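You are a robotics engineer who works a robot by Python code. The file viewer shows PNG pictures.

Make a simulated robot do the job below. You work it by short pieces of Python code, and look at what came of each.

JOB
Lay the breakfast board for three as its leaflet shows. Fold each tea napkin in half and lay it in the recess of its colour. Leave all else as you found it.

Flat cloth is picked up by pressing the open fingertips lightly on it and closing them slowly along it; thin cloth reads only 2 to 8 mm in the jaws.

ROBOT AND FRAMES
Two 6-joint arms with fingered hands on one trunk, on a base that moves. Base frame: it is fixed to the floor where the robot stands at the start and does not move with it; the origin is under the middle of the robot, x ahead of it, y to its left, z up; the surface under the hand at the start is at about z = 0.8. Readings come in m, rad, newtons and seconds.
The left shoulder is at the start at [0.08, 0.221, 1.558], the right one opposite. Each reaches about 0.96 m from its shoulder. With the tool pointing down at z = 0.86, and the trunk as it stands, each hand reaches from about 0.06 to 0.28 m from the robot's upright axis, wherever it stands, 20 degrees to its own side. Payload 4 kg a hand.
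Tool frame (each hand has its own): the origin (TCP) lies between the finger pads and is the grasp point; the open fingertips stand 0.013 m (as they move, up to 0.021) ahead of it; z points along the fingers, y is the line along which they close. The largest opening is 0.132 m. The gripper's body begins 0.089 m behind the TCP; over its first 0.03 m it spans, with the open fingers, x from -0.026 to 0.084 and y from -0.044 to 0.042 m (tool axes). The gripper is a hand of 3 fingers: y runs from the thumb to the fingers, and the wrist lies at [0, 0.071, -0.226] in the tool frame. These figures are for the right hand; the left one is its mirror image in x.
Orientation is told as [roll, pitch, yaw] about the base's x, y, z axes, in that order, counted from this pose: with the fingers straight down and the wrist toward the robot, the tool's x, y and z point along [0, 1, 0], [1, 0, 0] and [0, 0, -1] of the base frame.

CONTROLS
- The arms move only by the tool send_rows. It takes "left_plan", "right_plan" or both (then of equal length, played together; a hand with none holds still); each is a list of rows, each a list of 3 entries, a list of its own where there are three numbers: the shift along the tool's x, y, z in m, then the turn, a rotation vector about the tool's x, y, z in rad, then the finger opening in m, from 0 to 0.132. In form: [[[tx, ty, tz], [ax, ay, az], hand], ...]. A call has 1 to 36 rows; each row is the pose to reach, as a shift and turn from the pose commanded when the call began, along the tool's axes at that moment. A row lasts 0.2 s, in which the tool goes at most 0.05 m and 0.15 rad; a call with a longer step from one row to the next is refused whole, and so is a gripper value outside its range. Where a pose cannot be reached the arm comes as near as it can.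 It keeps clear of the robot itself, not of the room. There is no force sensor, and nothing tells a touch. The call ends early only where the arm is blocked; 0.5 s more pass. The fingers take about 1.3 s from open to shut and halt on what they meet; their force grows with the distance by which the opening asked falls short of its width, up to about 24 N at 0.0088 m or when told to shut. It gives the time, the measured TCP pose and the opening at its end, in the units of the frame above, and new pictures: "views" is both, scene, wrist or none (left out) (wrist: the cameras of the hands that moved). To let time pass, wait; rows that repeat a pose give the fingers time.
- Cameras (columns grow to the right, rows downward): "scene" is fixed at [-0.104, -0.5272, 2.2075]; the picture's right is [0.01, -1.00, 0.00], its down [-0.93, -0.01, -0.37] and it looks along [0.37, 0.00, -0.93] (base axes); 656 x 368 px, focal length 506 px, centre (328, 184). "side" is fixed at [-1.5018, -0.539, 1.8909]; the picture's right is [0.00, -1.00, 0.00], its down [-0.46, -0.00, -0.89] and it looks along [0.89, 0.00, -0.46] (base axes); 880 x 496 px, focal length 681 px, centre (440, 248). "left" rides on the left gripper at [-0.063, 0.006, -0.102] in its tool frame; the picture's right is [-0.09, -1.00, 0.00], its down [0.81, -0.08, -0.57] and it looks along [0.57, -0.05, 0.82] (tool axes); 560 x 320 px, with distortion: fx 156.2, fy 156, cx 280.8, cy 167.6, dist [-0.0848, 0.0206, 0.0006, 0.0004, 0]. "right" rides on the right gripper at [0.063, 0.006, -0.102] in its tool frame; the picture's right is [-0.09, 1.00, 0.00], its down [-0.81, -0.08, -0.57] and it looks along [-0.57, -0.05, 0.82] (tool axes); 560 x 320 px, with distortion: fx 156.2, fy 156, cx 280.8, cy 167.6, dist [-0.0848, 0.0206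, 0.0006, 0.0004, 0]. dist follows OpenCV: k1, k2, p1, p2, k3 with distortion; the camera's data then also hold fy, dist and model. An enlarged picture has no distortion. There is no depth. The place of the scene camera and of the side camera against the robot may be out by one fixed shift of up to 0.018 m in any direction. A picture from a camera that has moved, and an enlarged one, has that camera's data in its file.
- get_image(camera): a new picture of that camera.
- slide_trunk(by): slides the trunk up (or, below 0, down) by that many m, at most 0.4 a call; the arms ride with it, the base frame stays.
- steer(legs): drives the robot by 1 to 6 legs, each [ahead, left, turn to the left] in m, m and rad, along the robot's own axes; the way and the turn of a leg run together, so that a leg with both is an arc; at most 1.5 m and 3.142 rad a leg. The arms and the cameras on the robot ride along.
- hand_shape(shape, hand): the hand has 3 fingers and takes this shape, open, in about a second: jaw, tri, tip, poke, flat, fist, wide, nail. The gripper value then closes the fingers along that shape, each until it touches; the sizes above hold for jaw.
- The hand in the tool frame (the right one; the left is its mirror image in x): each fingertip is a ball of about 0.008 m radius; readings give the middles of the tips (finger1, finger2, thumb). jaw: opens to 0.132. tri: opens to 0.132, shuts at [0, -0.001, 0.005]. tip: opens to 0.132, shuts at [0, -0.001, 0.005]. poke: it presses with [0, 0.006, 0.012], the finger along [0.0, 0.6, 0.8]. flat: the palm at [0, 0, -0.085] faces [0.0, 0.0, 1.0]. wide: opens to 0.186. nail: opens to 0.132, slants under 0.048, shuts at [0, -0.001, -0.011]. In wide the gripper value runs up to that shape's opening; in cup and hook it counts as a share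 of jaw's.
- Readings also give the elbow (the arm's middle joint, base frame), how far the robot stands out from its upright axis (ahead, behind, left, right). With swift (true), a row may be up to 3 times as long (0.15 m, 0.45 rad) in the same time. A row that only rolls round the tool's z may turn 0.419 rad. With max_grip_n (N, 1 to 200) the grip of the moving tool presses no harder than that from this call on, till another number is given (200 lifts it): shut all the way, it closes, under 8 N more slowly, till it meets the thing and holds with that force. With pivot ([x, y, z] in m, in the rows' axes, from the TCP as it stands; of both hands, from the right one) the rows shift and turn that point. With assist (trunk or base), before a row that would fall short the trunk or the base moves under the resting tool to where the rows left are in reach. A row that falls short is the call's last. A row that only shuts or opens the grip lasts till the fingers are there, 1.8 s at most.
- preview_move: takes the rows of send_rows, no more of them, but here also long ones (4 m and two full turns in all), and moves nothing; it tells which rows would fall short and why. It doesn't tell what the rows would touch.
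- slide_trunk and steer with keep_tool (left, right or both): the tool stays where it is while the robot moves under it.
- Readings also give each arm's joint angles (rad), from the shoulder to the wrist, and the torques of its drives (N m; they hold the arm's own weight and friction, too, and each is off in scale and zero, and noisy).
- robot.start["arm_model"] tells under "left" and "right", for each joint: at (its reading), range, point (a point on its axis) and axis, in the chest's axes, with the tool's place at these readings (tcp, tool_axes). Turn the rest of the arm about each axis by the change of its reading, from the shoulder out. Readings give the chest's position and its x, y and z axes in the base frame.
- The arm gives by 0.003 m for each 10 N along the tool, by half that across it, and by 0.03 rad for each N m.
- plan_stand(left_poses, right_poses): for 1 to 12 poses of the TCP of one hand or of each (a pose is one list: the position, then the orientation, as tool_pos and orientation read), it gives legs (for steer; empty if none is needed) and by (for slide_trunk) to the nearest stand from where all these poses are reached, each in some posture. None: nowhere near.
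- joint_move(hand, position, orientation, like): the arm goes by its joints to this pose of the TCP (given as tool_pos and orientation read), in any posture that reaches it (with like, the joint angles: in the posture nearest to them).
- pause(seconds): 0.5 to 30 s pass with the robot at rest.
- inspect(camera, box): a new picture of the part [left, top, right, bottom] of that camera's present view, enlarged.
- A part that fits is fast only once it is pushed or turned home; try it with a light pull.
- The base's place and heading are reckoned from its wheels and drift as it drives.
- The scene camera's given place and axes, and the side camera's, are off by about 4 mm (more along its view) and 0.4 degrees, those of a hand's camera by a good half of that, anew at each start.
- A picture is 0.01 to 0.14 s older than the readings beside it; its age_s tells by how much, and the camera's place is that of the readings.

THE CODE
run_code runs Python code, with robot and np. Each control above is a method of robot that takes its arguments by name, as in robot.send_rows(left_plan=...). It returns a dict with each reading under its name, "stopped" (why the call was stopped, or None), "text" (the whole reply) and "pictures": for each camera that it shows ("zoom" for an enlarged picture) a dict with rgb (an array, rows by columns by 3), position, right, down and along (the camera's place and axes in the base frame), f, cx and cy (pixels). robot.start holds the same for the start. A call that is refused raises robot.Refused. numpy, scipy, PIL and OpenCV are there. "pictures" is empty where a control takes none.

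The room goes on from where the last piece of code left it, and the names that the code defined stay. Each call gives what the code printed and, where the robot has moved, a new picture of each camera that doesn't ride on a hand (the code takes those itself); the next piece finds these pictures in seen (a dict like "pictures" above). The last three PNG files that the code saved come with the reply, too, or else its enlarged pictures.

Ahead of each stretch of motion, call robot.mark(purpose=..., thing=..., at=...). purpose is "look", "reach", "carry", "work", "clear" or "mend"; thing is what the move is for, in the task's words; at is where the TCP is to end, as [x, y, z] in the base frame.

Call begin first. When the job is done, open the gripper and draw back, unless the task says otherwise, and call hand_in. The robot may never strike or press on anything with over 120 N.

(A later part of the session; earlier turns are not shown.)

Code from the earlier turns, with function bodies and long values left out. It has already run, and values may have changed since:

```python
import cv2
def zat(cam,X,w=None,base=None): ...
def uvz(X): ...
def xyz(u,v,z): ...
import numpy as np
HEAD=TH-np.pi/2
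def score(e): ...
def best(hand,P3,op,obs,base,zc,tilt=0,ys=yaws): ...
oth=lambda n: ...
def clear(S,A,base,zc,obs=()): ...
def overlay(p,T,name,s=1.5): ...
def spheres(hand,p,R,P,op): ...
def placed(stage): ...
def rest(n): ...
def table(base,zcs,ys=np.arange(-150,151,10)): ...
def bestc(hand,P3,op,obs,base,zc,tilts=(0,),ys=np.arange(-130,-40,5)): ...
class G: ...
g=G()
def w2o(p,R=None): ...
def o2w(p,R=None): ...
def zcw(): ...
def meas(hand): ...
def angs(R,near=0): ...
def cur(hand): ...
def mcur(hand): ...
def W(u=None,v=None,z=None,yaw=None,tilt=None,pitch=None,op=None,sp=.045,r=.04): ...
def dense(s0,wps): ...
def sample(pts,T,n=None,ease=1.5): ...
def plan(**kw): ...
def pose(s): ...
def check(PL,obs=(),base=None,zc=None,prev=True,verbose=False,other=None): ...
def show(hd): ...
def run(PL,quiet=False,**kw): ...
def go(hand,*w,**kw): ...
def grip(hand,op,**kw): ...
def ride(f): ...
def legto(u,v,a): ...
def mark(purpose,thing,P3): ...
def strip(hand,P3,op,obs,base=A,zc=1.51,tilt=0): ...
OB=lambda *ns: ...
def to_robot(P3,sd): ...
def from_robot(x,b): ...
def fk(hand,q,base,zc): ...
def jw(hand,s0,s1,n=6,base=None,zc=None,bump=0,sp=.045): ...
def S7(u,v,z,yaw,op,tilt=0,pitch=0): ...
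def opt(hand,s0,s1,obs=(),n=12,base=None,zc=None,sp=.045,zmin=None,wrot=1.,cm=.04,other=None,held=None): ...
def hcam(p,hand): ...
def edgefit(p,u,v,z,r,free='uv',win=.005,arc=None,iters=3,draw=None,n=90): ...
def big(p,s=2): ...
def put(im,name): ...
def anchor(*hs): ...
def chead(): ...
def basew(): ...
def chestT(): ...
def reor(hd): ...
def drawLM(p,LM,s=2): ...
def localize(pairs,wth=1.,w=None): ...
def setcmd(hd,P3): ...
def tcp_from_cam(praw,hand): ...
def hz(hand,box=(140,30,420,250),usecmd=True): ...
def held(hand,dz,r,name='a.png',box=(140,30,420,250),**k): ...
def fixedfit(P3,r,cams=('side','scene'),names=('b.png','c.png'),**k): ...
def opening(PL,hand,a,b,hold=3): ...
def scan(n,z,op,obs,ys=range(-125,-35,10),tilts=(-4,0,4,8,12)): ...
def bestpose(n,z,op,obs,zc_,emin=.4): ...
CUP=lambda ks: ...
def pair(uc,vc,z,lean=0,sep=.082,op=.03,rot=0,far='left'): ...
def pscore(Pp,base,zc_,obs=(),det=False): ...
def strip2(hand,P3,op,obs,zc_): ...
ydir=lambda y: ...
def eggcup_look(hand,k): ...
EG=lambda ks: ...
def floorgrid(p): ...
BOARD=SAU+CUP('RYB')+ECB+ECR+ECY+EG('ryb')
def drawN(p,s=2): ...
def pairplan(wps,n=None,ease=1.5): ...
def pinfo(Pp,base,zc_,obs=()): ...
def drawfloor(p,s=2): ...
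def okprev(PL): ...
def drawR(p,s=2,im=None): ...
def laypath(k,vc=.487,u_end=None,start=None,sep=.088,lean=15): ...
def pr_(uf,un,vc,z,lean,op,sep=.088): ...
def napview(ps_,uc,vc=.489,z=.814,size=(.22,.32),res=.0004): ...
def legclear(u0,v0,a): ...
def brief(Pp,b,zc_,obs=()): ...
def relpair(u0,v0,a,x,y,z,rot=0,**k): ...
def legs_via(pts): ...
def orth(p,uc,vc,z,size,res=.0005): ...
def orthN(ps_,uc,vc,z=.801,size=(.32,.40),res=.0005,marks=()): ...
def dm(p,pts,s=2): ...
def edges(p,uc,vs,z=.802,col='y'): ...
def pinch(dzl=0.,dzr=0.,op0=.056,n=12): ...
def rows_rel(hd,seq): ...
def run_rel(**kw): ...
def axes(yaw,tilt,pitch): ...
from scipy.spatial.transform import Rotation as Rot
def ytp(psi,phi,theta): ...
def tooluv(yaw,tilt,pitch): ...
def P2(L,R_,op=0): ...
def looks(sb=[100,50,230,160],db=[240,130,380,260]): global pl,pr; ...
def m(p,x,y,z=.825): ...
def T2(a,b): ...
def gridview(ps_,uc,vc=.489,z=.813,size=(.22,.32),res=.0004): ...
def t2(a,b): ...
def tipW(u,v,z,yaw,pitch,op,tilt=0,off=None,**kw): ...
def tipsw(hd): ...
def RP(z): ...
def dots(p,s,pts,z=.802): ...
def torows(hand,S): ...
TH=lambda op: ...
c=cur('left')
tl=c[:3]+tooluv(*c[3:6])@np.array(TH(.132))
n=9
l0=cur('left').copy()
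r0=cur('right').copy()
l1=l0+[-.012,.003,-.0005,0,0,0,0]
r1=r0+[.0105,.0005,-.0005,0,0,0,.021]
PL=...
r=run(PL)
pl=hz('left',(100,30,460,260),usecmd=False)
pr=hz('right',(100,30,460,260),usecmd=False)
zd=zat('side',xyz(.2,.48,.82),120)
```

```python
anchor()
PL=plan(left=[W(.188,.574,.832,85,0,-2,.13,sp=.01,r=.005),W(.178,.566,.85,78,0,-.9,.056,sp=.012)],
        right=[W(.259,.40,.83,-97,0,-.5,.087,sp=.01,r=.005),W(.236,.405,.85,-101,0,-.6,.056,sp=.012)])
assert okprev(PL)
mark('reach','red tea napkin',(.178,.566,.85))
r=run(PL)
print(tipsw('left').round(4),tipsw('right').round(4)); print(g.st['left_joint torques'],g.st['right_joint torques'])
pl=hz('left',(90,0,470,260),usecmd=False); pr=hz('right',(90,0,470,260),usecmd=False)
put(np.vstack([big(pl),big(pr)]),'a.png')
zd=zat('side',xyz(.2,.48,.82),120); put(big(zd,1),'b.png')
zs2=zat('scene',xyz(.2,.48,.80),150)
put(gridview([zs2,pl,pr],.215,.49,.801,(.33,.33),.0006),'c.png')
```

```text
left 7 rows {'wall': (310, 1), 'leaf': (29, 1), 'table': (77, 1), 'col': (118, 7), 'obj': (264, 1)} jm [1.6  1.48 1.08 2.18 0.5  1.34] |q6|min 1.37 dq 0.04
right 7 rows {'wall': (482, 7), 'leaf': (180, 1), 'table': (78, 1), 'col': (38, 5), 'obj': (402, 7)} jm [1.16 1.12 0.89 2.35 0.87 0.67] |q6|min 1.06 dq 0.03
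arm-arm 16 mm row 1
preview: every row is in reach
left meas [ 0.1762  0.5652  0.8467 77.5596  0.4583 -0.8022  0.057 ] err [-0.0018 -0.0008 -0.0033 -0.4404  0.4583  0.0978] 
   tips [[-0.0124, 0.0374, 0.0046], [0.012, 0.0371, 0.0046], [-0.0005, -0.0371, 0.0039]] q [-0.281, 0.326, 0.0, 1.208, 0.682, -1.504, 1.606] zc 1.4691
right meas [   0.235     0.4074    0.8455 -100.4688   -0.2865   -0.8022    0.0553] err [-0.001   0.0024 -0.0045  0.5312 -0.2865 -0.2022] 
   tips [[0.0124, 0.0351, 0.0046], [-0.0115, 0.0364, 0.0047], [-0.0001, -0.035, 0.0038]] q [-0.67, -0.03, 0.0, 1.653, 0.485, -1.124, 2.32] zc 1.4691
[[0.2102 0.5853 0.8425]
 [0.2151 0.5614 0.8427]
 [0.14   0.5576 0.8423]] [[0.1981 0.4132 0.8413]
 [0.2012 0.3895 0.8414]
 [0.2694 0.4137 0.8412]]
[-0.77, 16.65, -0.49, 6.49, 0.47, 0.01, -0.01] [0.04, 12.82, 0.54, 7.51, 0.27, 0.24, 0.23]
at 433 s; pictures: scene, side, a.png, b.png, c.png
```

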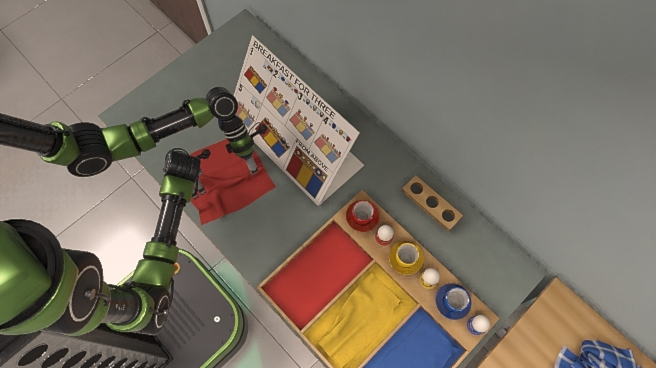

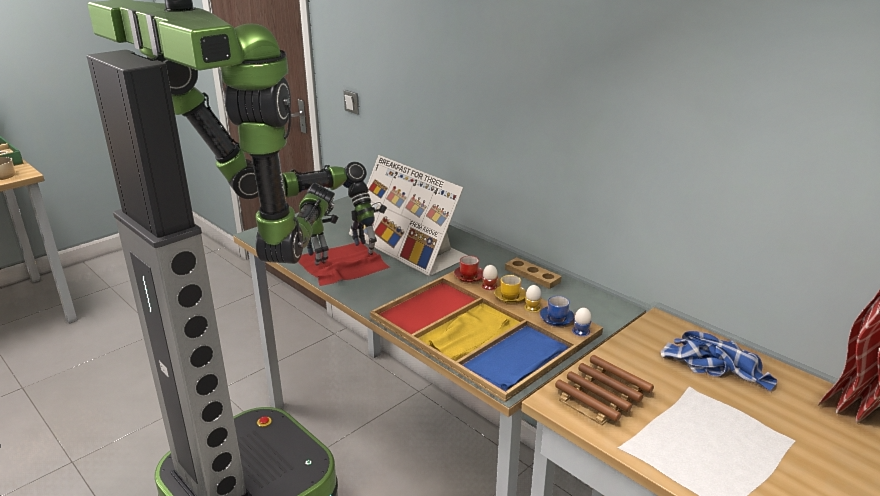

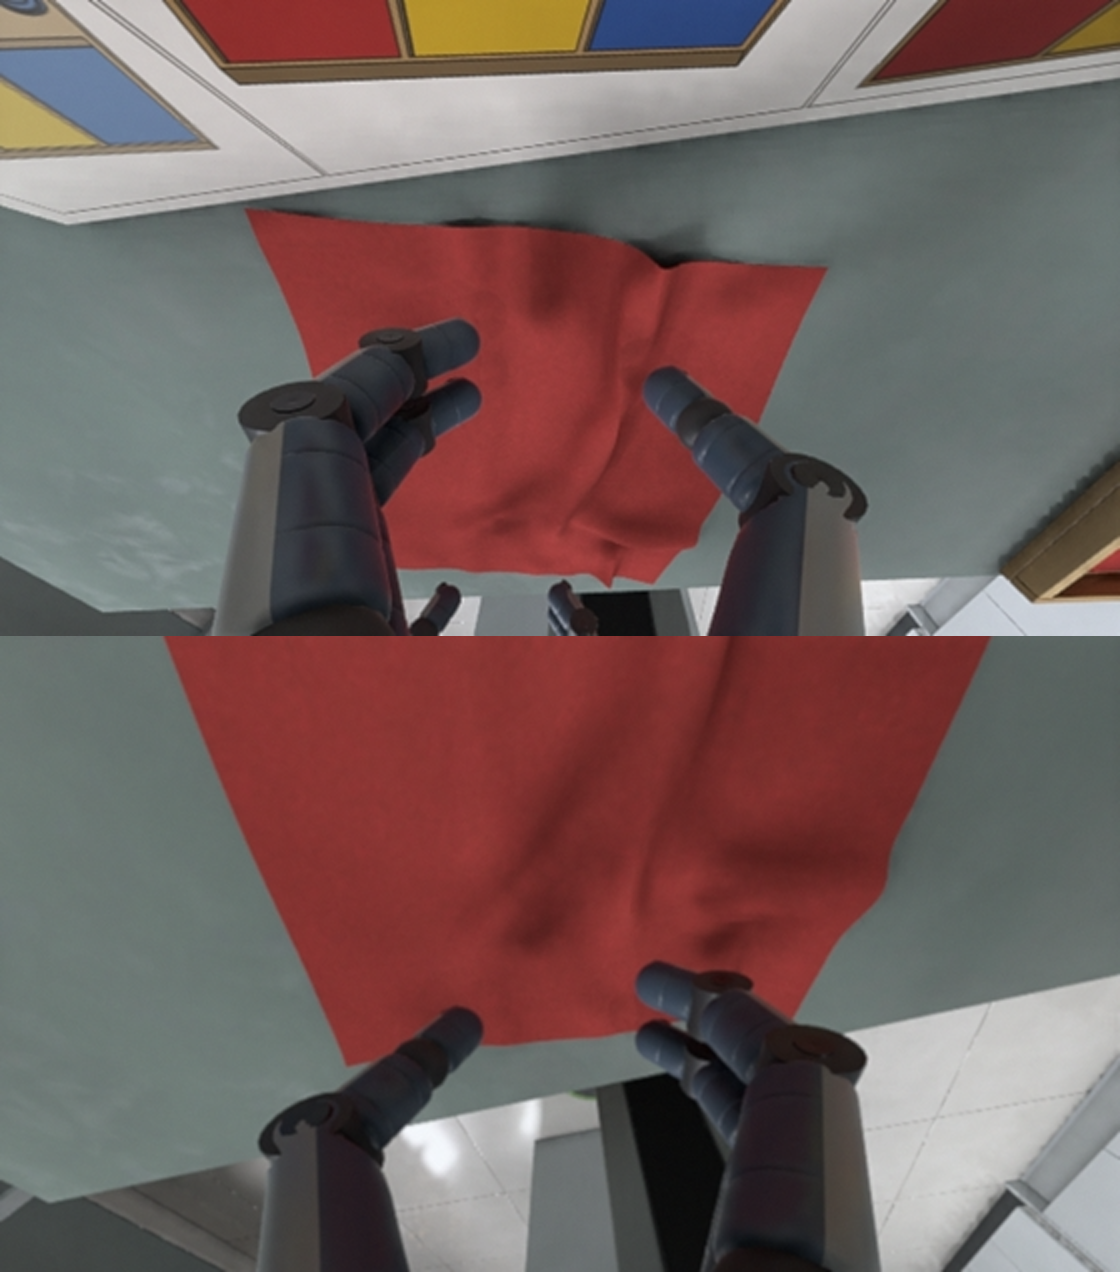

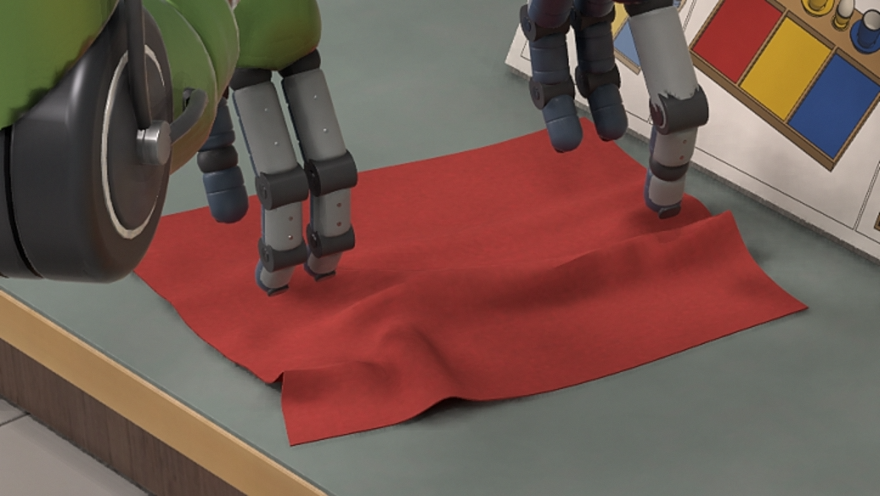

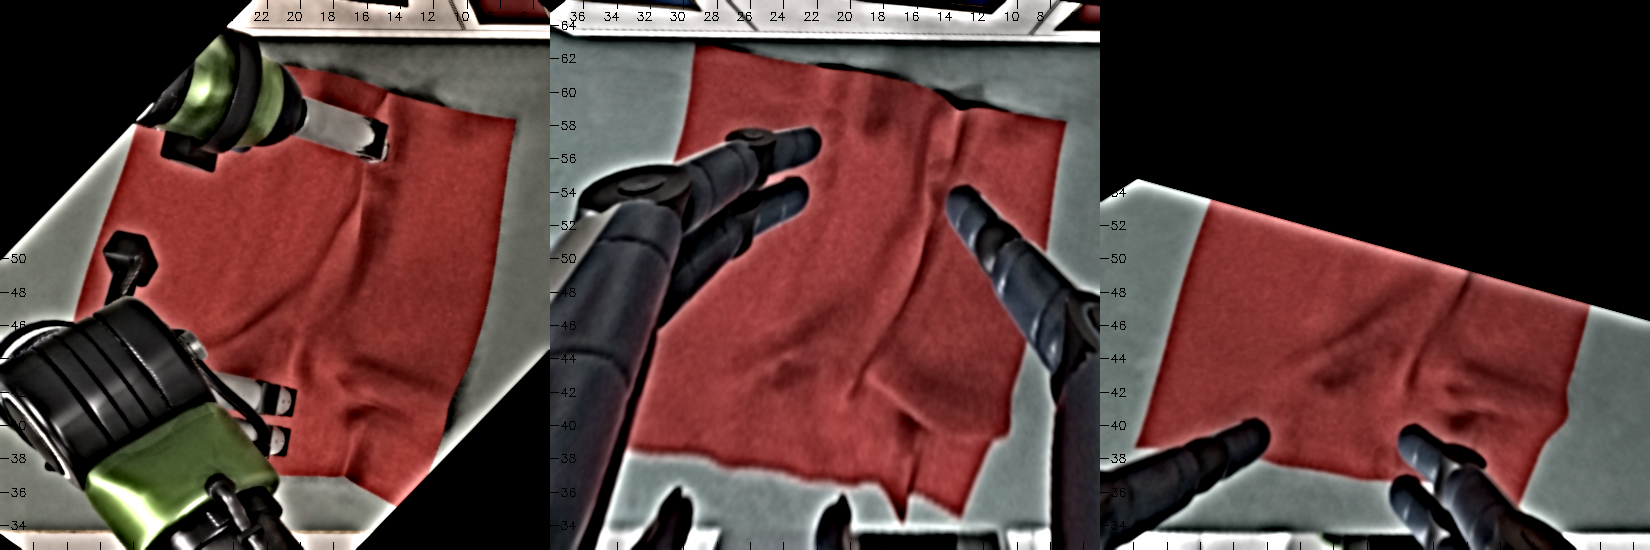

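```python
anchor()
def RP(z,dz=0): return {'left':S7(.1795,.5685,z+dz,77,.064,0,-.8),'right':S7(.2285,.4085,z,-102,.058,0,-.65)}
PL=pairplan([(RP(.830),dict(sp=.01,r=.005)),(RP(.820),dict(sp=.006,r=.003)),(RP(.8092,.0003),dict(sp=.004))])
assert okprev(PL)
mark('reach','red tea napkin',(.1795,.5685,.814))
r=run(PL)
print(g.st['left_joint torques'],g.st['right_joint torques'])
print(tipsw('left').round(4),tipsw('right').round(4))
pl=hz('left',(110,40,460,260),usecmd=False); pr=hz('right',(110,40,460,260),usecmd=False)
put(np.vstack([big(pl),big(pr)]),'a.png')
zd=zat('side',xyz(.2,.48,.82),120); put(big(zd,1),'b.png')
```

```text
left 8 rows {'wall': (317, 4), 'leaf': (30, 8), 'table': (65, 8), 'col': (117, 1), 'obj': (285, 8)} jm [1.59 1.47 1.02 2.17 0.51 1.4 ] |q6|min 1.42 dq 0.04
right 8 rows {'wall': (478, 4), 'leaf': (170, 8), 'table': (71, 8), 'col': (38, 1), 'obj': (384, 8)} jm [1.21 1.11 0.91 2.36 0.89 0.68] |q6|min 1.03 dq 0.02
arm-arm 20 mm row 6
preview: every row is in reach
left meas [ 0.178   0.5689  0.8141 76.6966  0.2865 -0.573   0.0629] err [-0.0015  0.0004  0.0046 -0.3034  0.2865  0.227 ] 
   tips [[-0.0115, 0.0406, 0.005], [0.0115, 0.0395, 0.0046], [0.0001, -0.0397, 0.0036]] q [-0.269, 0.368, 0.0, 1.044, 0.698, -1.428, 1.504] zc 1.4683
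right meas [   0.2296    0.4082    0.8134 -101.5548   -0.1719   -0.4584    0.0573] err [ 0.0011 -0.0003  0.0042  0.4452 -0.1719  0.1916] 
   tips [[0.0127, 0.0371, 0.0055], [-0.012, 0.0382, 0.006], [-0.0001, -0.035, 0.0038]] q [-0.653, -0.028, 0.0, 1.557, 0.513, -1.037, 2.269] zc 1.4683
[0.12, 12.8, -0.58, 3.4, -0.32, 0.44, -0.29] [-0.85, 4.84, 0.84, 0.99, -0.17, -0.23, 0.1]
[[0.2149 0.5894 0.8094]
 [0.2192 0.5668 0.81  ]
 [0.1395 0.5596 0.8101]] [[0.1907 0.4132 0.8082]
 [0.1945 0.3887 0.8077]
 [0.2639 0.4151 0.8093]]
at 435 s; pictures: scene, side, a.png, b.png
```

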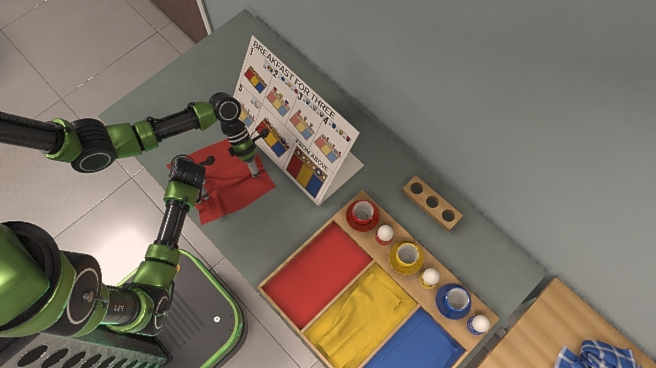

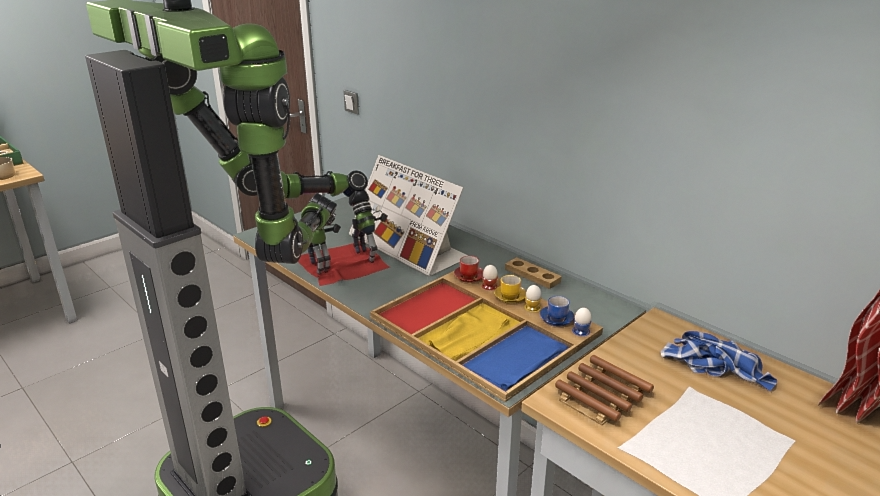

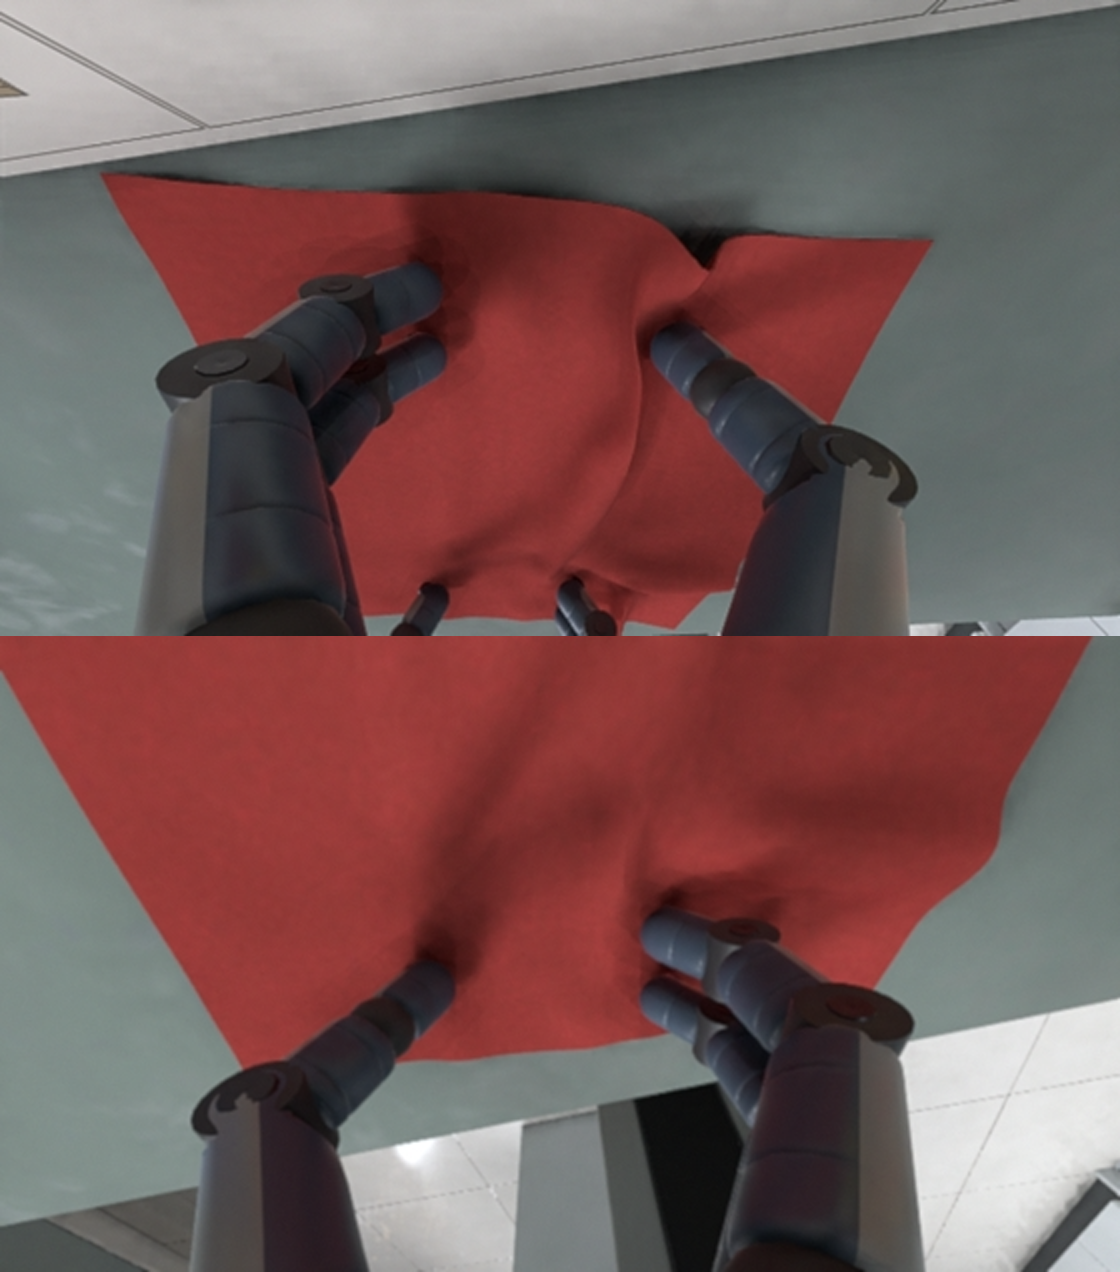

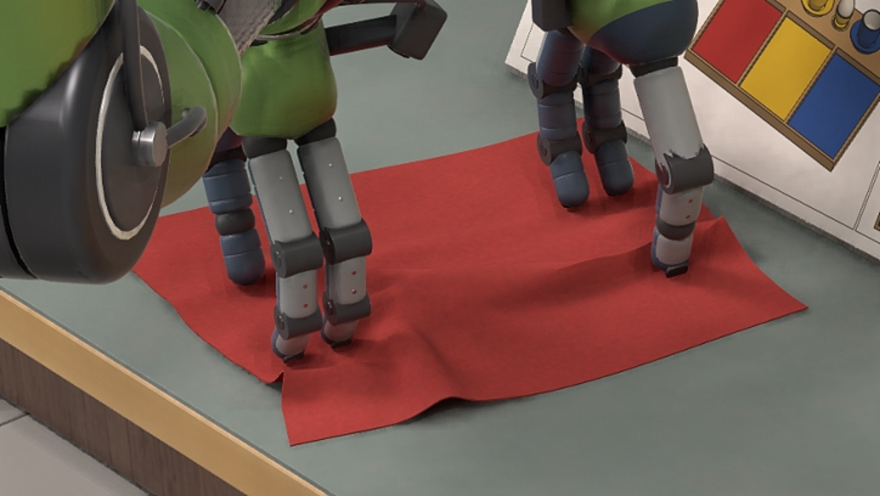

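```python
AM=robot.start['arm_model']
print({k:(v if k!='joints' else '...') for k,v in AM['right'].items()} if isinstance(AM['right'],dict) else type(AM['right']))
print(AM['right'])
```

```text
{'at': [0.0, 0.67701, 0.0, 0.64996, 0.0, -2.02266, 0.0], 'range': [[-1.8675, 1.8675], [-1.15192, 2.16421], [0.0, 0.0], [0.03491, 2.56563], [-2.86234, 2.86234], [-2.00713, 2.00713], [-3.00197, 3.00197]], 'point': [[0.0741, -0.2194, 0.1042], [0.0745, -0.2194, 0.0006], [0.1453, -0.2195, -0.0868], [0.34, -0.2197, -0.267], [0.4372, -0.2198, -0.3299], [0.6631, -0.2198, -0.3852], [0.6184, -0.2199, -0.4391]], 'axis': [[0.0035, -0.0009, -1.0], [-0.0001, -1.0, 0.0009], [0.0, 0.0, 0.0], [-0.0001, -1.0, 0.0009], [0.9713, -0.0003, -0.238], [0.0, -1.0, 0.001], [-0.6383, -0.0007, -0.7698]], 'slides': [False, False, False, False, False, False, False], 'tcp': [0.5937, -0.22, -0.6113], 'tool_axes': [[0.0001, 1.0, -0.001], [1.0, -0.0001, 0.0058], [0.0058, -0.001, -1.0]]}
{'at': [0.0, 0.67701, 0.0, 0.64996, 0.0, -2.02266, 0.0], 'range': [[-1.8675, 1.8675], [-1.15192, 2.16421], [0.0, 0.0], [0.03491, 2.56563], [-2.86234, 2.86234], [-2.00713, 2.00713], [-3.00197, 3.00197]], 'point': [[0.0741, -0.2194, 0.1042], [0.0745, -0.2194, 0.0006], [0.1453, -0.2195, -0.0868], [0.34, -0.2197, -0.267], [0.4372, -0.2198, -0.3299], [0.6631, -0.2198, -0.3852], [0.6184, -0.2199, -0.4391]], 'axis': [[0.0035, -0.0009, -1.0], [-0.0001, -1.0, 0.0009], [0.0, 0.0, 0.0], [-0.0001, -1.0, 0.0009], [0.9713, -0.0003, -0.238], [0.0, -1.0, 0.001], [-0.6383, -0.0007, -0.7698]], 'slides': [False, False, False, False, False, False, False], 'tcp': [0.5937, -0.22, -0.6113], 'tool_axes': [[0.0001, 1.0, -0.001], [1.0, -0.0001, 0.0058], [0.0058, -0.001, -1.0]]}
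at 435 s; pictures: none, as the robot has not moved
```

```python
def loadest(hd,q,tq,tq0):
    M=AM[hd]; R=np.eye(3); t=np.zeros(3); A=[];O=[]
    for i in range(7):
        a=R@np.array(M['axis'][i]); o=R@np.array(M['point'][i])+t; A.append(a);O.append(o)
        if np.linalg.norm(a)>.5:
            Ri=Rot.from_rotvec(a*(q[i]-M['at'][i])).as_matrix(); R=Ri@R; t=Ri@(t-o)+o
    p=R@np.array(M['tcp'])+t; T=R@np.array(M['tool_axes']).T
    p=p+T[:,2]*.013
    idx=[0,1,3,4,5,6]; sg=np.array([.6,1.3,.4,.08,.08,.06])
    J=np.array([np.r_[T.T@np.cross(A[i],p-O[i]),T.T@A[i]] for i in idx])
    d=-(np.array(tq)-tq0)[idx]
    Aa=np.vstack([J/sg[:,None],[0,0,0,0,1/.06,0],[0,0,0,0,0,1/.08],[1/4,0,0,0,0,0],[0,1/4,0,0,0,0]]); bb=np.r_[d/sg,0,0,0,0]
    x=np.linalg.lstsq(Aa,bb,rcond=None)[0]; C=np.linalg.inv(Aa.T@Aa)
    print(hd,'F',x[:3].round(1),'Mx %.2f+-%.2f'%(x[3],C[3,3]**.5),'y centre mm %.0f'%(1000*x[3]/x[2]))
L0=np.array([-.4,16.4,-.5,6.7,.45,.02,-.04]);R0_=np.array([-.1,12.3,.55,7.1,.32,.3,.2])
print('now'); loadest('left',g.st['left_joint angles'],g.st['left_joint torques'],L0); loadest('right',g.st['right_joint angles'],g.st['right_joint torques'],R0_)
print('failed pinch'); loadest('left',[-0.244,0.337,0.0,1.091,0.705,-1.361,1.602],[-0.54,13.38,-0.77,4.82,0.24,-0.12,0.0],L0); loadest('right',[-0.6,-0.061,0.0,1.593,0.59,-1.131,2.098],[-0.62,8.16,0.57,3.85,0.18,0.25,0.12],R0_)
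print('stretch'); loadest('right',[-0.693,-0.003,0.0,1.531,0.538,-1.063,2.222],[0.66,9.84,0.69,3.38,-0.68,1.14,-0.34],R0_); loadest('right',[-0.712,0.017,0.0,1.506,0.531,-1.045,2.239],[0.06,7.89,0.36,1.84,-0.78,0.3,-0.18],R0_)
print('thumb only'); loadest('left',[-0.244,0.323,0.0,1.124,0.665,-1.375,1.627],[0.6,13.75,-0.47,4.82,-0.48,-0.26,-0.07],L0)
```

```text
now
left F [  1.8  -0.7 -11.3] Mx -0.18+-0.30 y centre mm 16
right F [  0.1   1.2 -16.7] Mx -0.14+-0.46 y centre mm 8
failed pinch
left F [-0.5  0.1 -5.1] Mx -0.11+-0.30 y centre mm 21
right F [-0.2  1.  -9.8] Mx -0.31+-0.43 y centre mm 32
stretch
right F [ -5.2   2.7 -14. ] Mx -0.19+-0.44 y centre mm 13
right F [ -3.1   2.5 -15.7] Mx 0.33+-0.44 y centre mm -21
thumb only
left F [-0.7 -2.1 -4.4] Mx 0.16+-0.30 y centre mm -37
at 435 s; pictures: none, as the robot has not moved
```

```python
l0=cur('left').copy(); r0=cur('right').copy()
l0[5]=-1.15; r0[5]=-1.3; r0[2]+=.0008
n=5
l1=l0+[0,0,0,0,0,-.3,-.020]; r1=r0+[0,0,0,0,0,-.35,-.018]
PL={'left':np.array([l0+(l1-l0)*t for t in np.linspace(0,1,n+1)]),'right':np.array([r0+(r1-r0)*t for t in np.linspace(0,1,n+1)])}
mark('work','red tea napkin: pinch its midline',(.1795,.5685,.814))
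r=run(PL)
print(g.st['left_joint torques'],g.st['right_joint torques'])
print(tipsw('left').round(4),tipsw('right').round(4))
pl=hz('left',(110,40,460,260),usecmd=False); pr=hz('right',(110,40,460,260),usecmd=False)
put(np.vstack([big(pl),big(pr)]),'a.png')
zd=zat('side',xyz(.2,.48,.82),120); put(big(zd,1),'b.png')
```

```text
left meas [ 0.1787  0.5692  0.8137 76.8678  0.1146 -1.0886  0.0405] err [-0.0008  0.0007  0.0042 -0.1322  0.1146  0.3614] 
   tips [[-0.0115, 0.0269, 0.0056], [0.0119, 0.0276, 0.0049], [-0.0006, -0.0259, 0.0032]] q [-0.274, 0.365, 0.0, 1.051, 0.688, -1.421, 1.511] zc 1.4693
right meas [   0.228     0.4091    0.8138 -101.6758   -0.2864   -1.547     0.0387] err [-0.0005  0.0006  0.0038  0.3242 -0.2864  0.103 ] 
   tips [[0.0121, 0.029, 0.0052], [-0.0125, 0.0263, 0.0047], [0.0002, -0.0256, 0.0027]] q [-0.66, -0.023, 0.0, 1.555, 0.492, -1.047, 2.286] zc 1.4693
[-0.74, 11.24, -0.49, 3.11, 0.14, -0.07, -0.11] [-1.15, 7.27, 0.53, 3.11, 0.76, 0.37, 0.28]
[[0.2024 0.5865 0.8086]
 [0.2084 0.5639 0.8093]
 [0.1534 0.5639 0.81  ]] [[0.197  0.415  0.8093]
 [0.2046 0.3915 0.8099]
 [0.2529 0.4144 0.8104]]
at 437 s; pictures: scene, side, a.png, b.png
```

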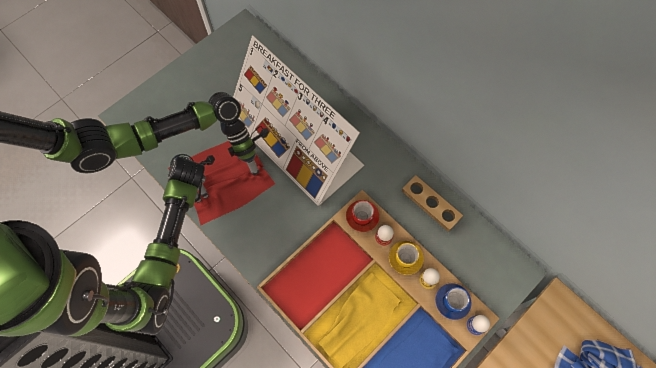

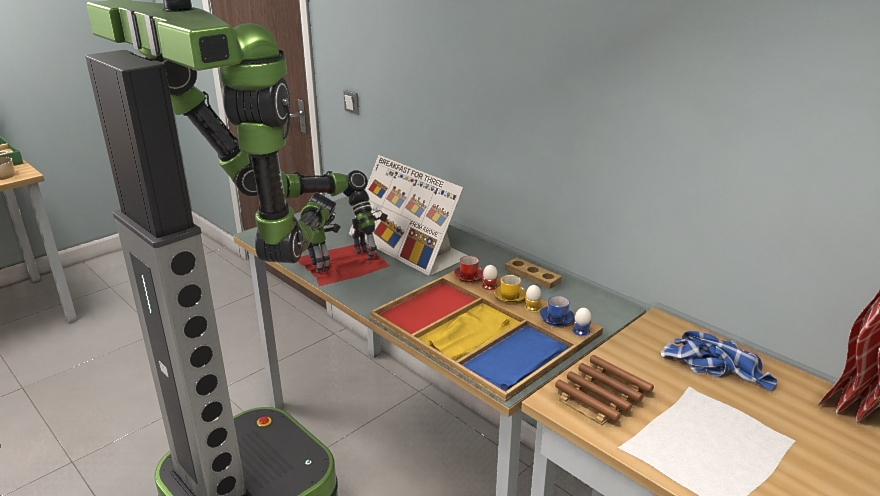

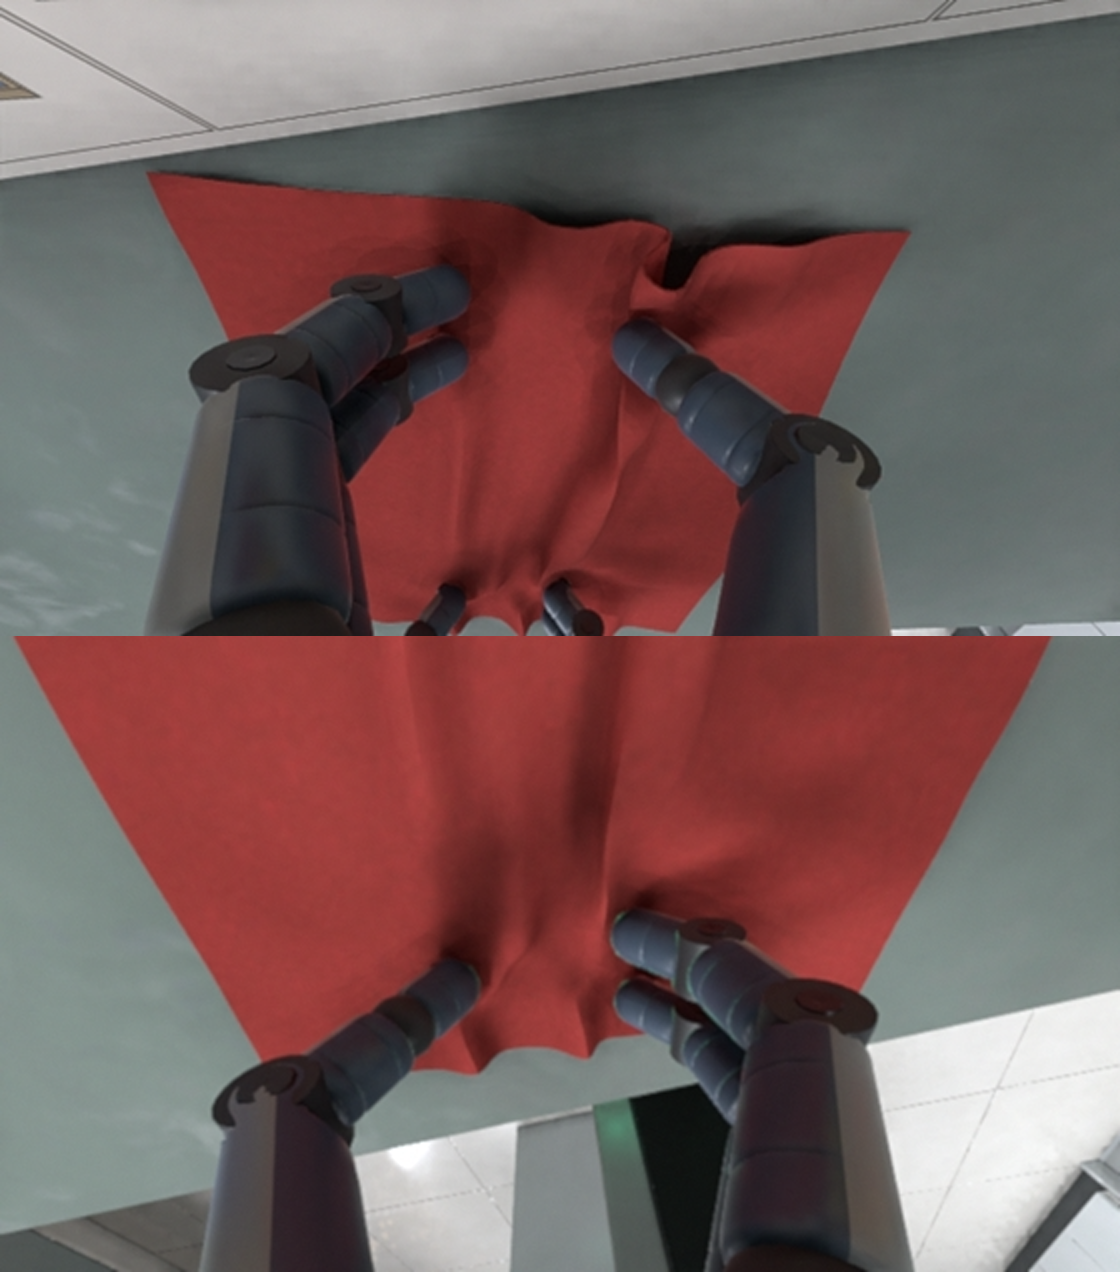

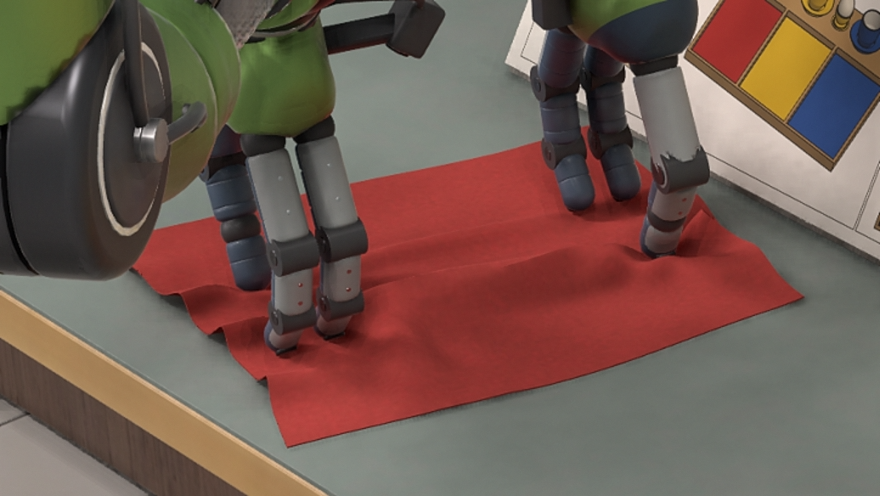

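```python
def enh(im,k=2.5):
    gq=cv2.cvtColor(im,cv2.COLOR_RGB2GRAY).astype(np.float32); e=cv2.GaussianBlur(gq,(0,0),2)-cv2.GaussianBlur(gq,(0,0),25)
    return np.clip(im.astype(np.float32)*1.25+k*e[...,None],0,255).astype(np.uint8)
a=hz('left',(215,95,365,200),usecmd=False); b_=hz('right',(210,110,360,215),usecmd=False)
put(np.vstack([enh(big(a)),enh(big(b_))]),'a.png')
zd1=zat('side',xyz(.17,.57,.81),55); zd2=zat('side',xyz(.225,.40,.81),55)
put(np.vstack([enh(big(zd1,1)),enh(big(zd2,1))]),'b.png')
zs=zat('scene',xyz(.17,.53,.80),80); put(enh(big(zs,2)),'c.png')
```

```text
at 437 s; pictures: a.png, b.png, c.png
```

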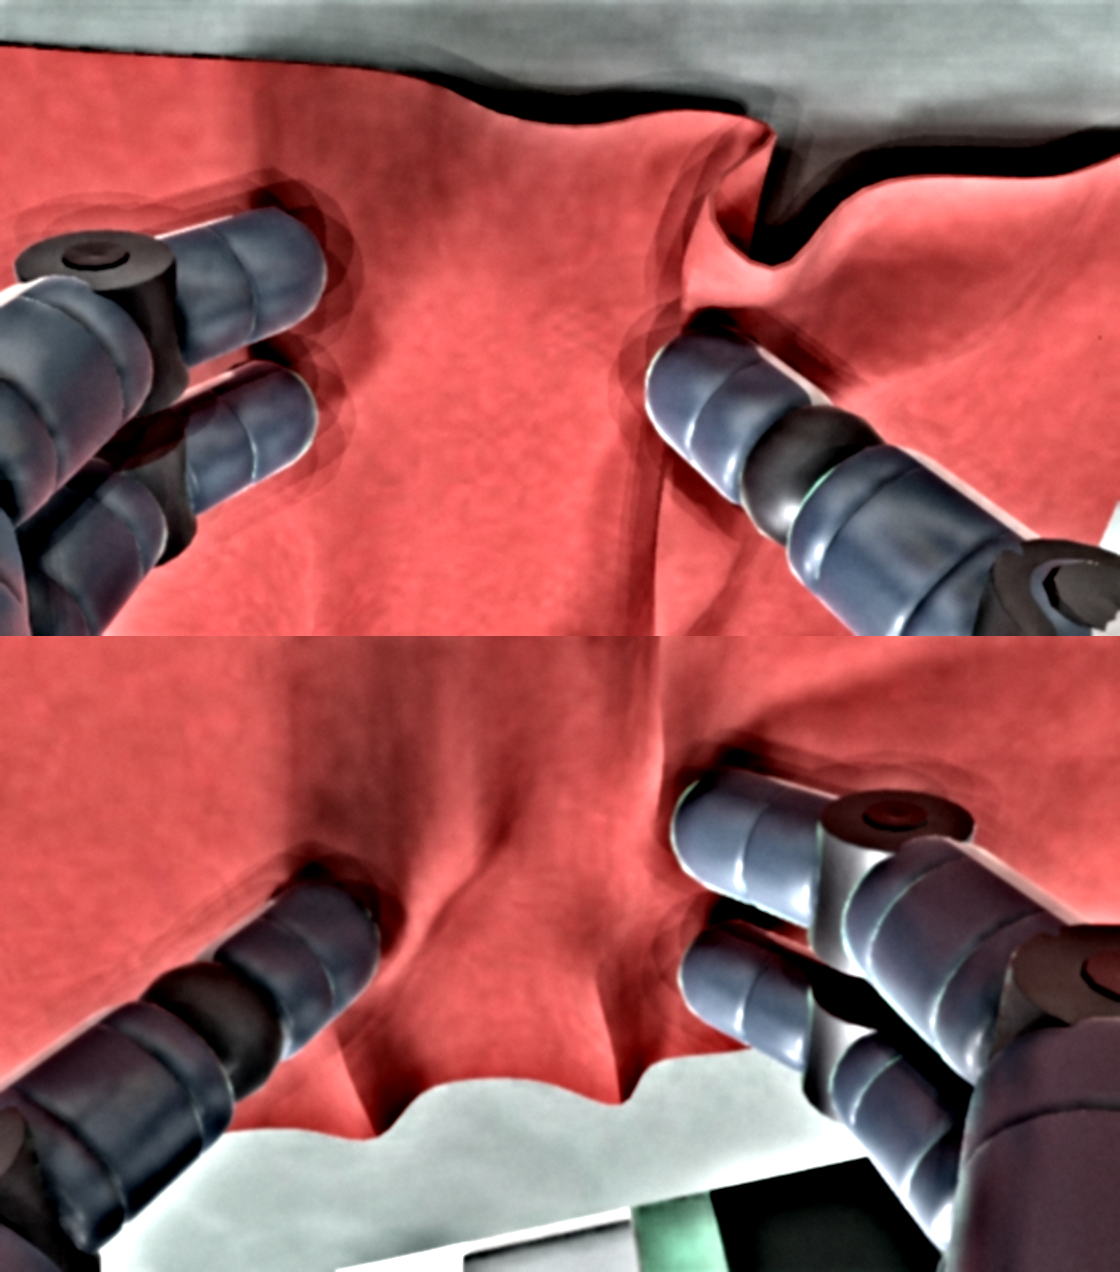

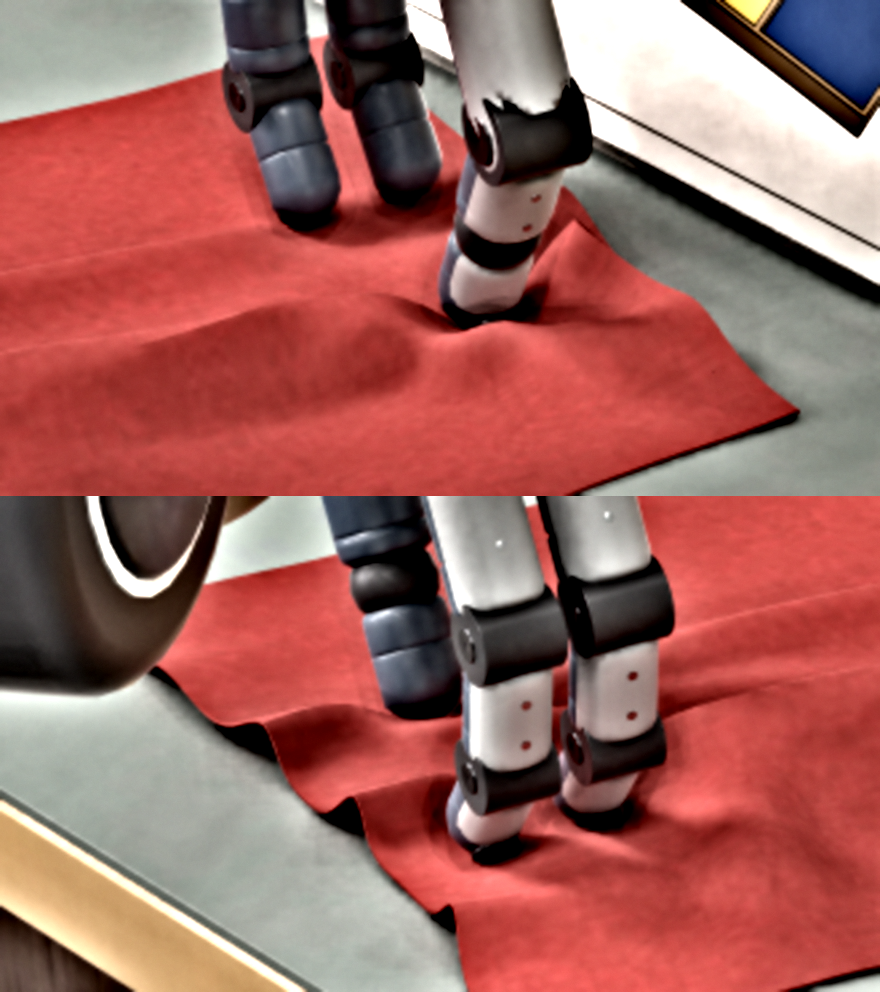

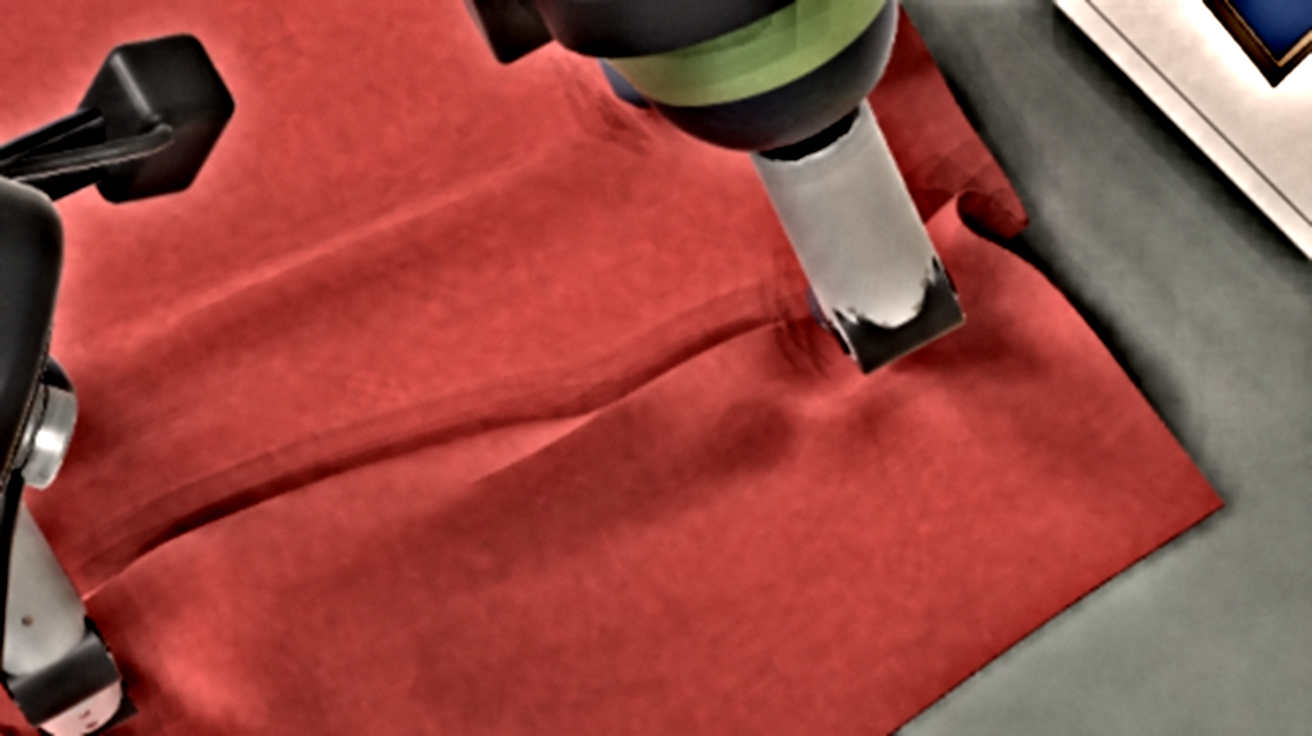

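```python
b=basew(); print(uvz([b[0],b[1],0])[:2],np.degrees(b[2]-HEAD),zcw())
def q6s(Pp,b,zc_):
    o=pinfo(Pp,b,zc_,BOARD)
    return '--' if o is None else 's%d aa%d L%s R%s'%(o[0]*1000,o[1]*1000,np.round(o[2]['left'][0],2).tolist(),np.round(o[2]['right'][0],2).tolist())
for rot in [-13,15,40,60,70,77]:
    for z in [.813,.87,.95]:
        print(rot,z,q6s(pair(.205,.487,z,sep=.086,op=.056,rot=rot),b,zcw()))
```

```text
[0.1596 0.0225] -0.22702483424597494 1.4653
-13 0.813 s29 aa25 L[-0.25, 0.36, 1.05, 0.71, -1.44, 1.49] R[-0.64, -0.05, 1.58, 0.51, -1.03, 2.28]
-13 0.87 s37 aa25 L[-0.25, 0.33, 1.26, 0.7, -1.58, 1.61] R[-0.64, -0.06, 1.76, 0.47, -1.17, 2.37]
-13 0.95 s39 aa11 L[-0.25, 0.34, 1.48, 0.71, -1.75, 1.76] R[-0.64, -0.03, 1.96, 0.44, -1.38, 2.48]
15 0.813 s33 aa25 L[-0.18, 0.23, 1.25, 0.67, -1.22, 1.86] R[-0.5, -0.03, 1.56, 0.69, -1.39, 1.73]
15 0.87 s41 aa25 L[-0.18, 0.21, 1.44, 0.64, -1.35, 1.97] R[-0.5, -0.04, 1.74, 0.68, -1.52, 1.83]
15 0.95 s46 aa25 L[-0.18, 0.22, 1.65, 0.62, -1.54, 2.1] R[-0.5, -0.01, 1.94, 0.68, -1.7, 1.98]
40 0.813 s47 aa25 L[-0.15, 0.09, 1.42, 0.52, -1.02, 2.26] R[-0.4, 0.06, 1.46, 0.67, -1.72, 1.31]
40 0.87 s46 aa25 L[-0.15, 0.08, 1.6, 0.48, -1.16, 2.35] R[-0.4, 0.04, 1.64, 0.69, -1.85, 1.42]
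40 0.95 s-5 aa25 L[-0.15, 0.1, 1.8, 0.44, -1.37, 2.46] R[-0.4, 0.07, 1.84, 0.75, -2.02, 1.58]
60 0.813 s24 aa25 L[-0.17, -0.01, 1.54, 0.29, -0.88, 2.68] R[-0.37, 0.16, 1.34, 0.56, -1.93, 0.97]
60 0.87 s-18 aa25 L[-0.17, -0.02, 1.72, 0.26, -1.04, 2.74] R[-0.37, 0.14, 1.52, 0.6, -2.07, 1.07]
60 0.95 s-72 aa25 L[-0.17, 0.0, 1.92, 0.23, -1.27, 2.8] R[-0.37, 0.16, 1.73, 0.7, -2.25, 1.24]
70 0.813 s1 aa25 L[-0.19, -0.06, 1.59, 0.13, -0.85, 2.94] R[-0.36, 0.21, 1.26, 0.48, -2.0, 0.79]
70 0.87 s-43 aa25 L[-0.19, -0.07, 1.77, 0.12, -1.01, 2.96] R[-0.36, 0.19, 1.45, 0.52, -2.15, 0.89]
70 0.95 s-100 aa25 L[-0.19, -0.04, 1.97, 0.1, -1.24, 2.99] R[-0.36, 0.21, 1.66, 0.62, -2.34, 1.05]
77 0.813 s-38 aa25 L[-0.21, -0.09, 1.62, 0.01, -0.84, 3.13] R[-0.37, 0.25, 1.21, 0.41, -2.04, 0.67]
77 0.87 s-56 aa25 L[-0.21, -0.1, 1.8, 0.01, -1.0, 3.13] R[-0.37, 0.23, 1.4, 0.46, -2.2, 0.75]
77 0.95 s-116 aa25 L[-0.21, -0.07, 2.0, 0.01, -1.24, 3.13] R[-0.37, 0.25, 1.61, 0.55, -2.4, 0.9]
at 437 s; pictures: none, as the robot has not moved
```

```python
anchor()
l0=cur('left'); r0=cur('right')
PL=plan(left=[W(l0[0],l0[1],.835,77,0,-1.2,.044,sp=.01,r=.004),W(.180,.567,.852,78,0,-.6,.088,sp=.012)],
        right=[W(r0[0],r0[1],.835,-102,0,-1.2,.042,sp=.01,r=.004),W(.243,.408,.852,-100,0,-.6,.082,sp=.012)])
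assert okprev(PL)
mark('mend','red tea napkin: stretch it flat',(.180,.567,.852))
r=run(PL)
print(tipsw('left').round(4),tipsw('right').round(4)); print(g.st['left_joint torques'],g.st['right_joint torques'])
pl=hz('left',(90,0,470,260),usecmd=False); pr=hz('right',(90,0,470,260),usecmd=False)
put(np.vstack([big(pl),big(pr)]),'a.png')
zd=zat('side',xyz(.2,.48,.82),120); put(big(zd,1),'b.png')
zs2=zat('scene',xyz(.2,.48,.80),150)
put(gridview([zs2,pl,pr],.215,.49,.801,(.33,.33),.0006),'c.png')
```

```text
left 6 rows {'wall': (316, 2), 'leaf': (33, 1), 'table': (73, 1), 'col': (119, 6), 'obj': (282, 6)} jm [1.6  1.48 1.04 2.17 0.49 1.4 ] |q6|min 1.43 dq 0.04
right 6 rows {'wall': (477, 1), 'leaf': (173, 1), 'table': (80, 1), 'col': (39, 4), 'obj': (386, 1)} jm [1.2  1.13 0.91 2.38 0.86 0.68] |q6|min 1.06 dq 0.03
arm-arm 17 mm row 6
preview: every row is in reach
left meas [ 0.1813  0.5668  0.8477 77.3888  0.6302 -0.6876  0.0878] err [ 0.0013 -0.0002 -0.0043 -0.6112  0.6302 -0.0876] 
   tips [[-0.0123, 0.051, 0.0055], [0.0127, 0.0507, 0.0051], [0.0001, -0.0532, 0.005]] q [-0.271, 0.328, 0.0, 1.208, 0.688, -1.517, 1.597] zc 1.4674
right meas [  0.2438   0.4045   0.8485 -99.4371  -0.5156  -0.4011   0.081 ] err [ 0.0008 -0.0035 -0.0035  0.5629 -0.5156  0.1989] 
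   tips [[0.0124, 0.0479, 0.0056], [-0.0122, 0.0477, 0.0048], [-0.0001, -0.0506, 0.0037]] q [-0.686, -0.016, 0.0, 1.646, 0.489, -1.129, 2.323] zc 1.4674
[[0.2284 0.5898 0.8427]
 [0.2336 0.5654 0.8433]
 [0.1295 0.555  0.8421]] [[0.1945 0.4088 0.8431]
 [0.1987 0.3846 0.8441]
 [0.2937 0.4127 0.8444]]
[-0.24, 16.47, -0.59, 6.38, 0.48, -0.08, -0.05] [-0.4, 11.52, 0.5, 7.3, 0.29, 0.26, 0.2]
at 439 s; pictures: scene, side, a.png, b.png, c.png
```

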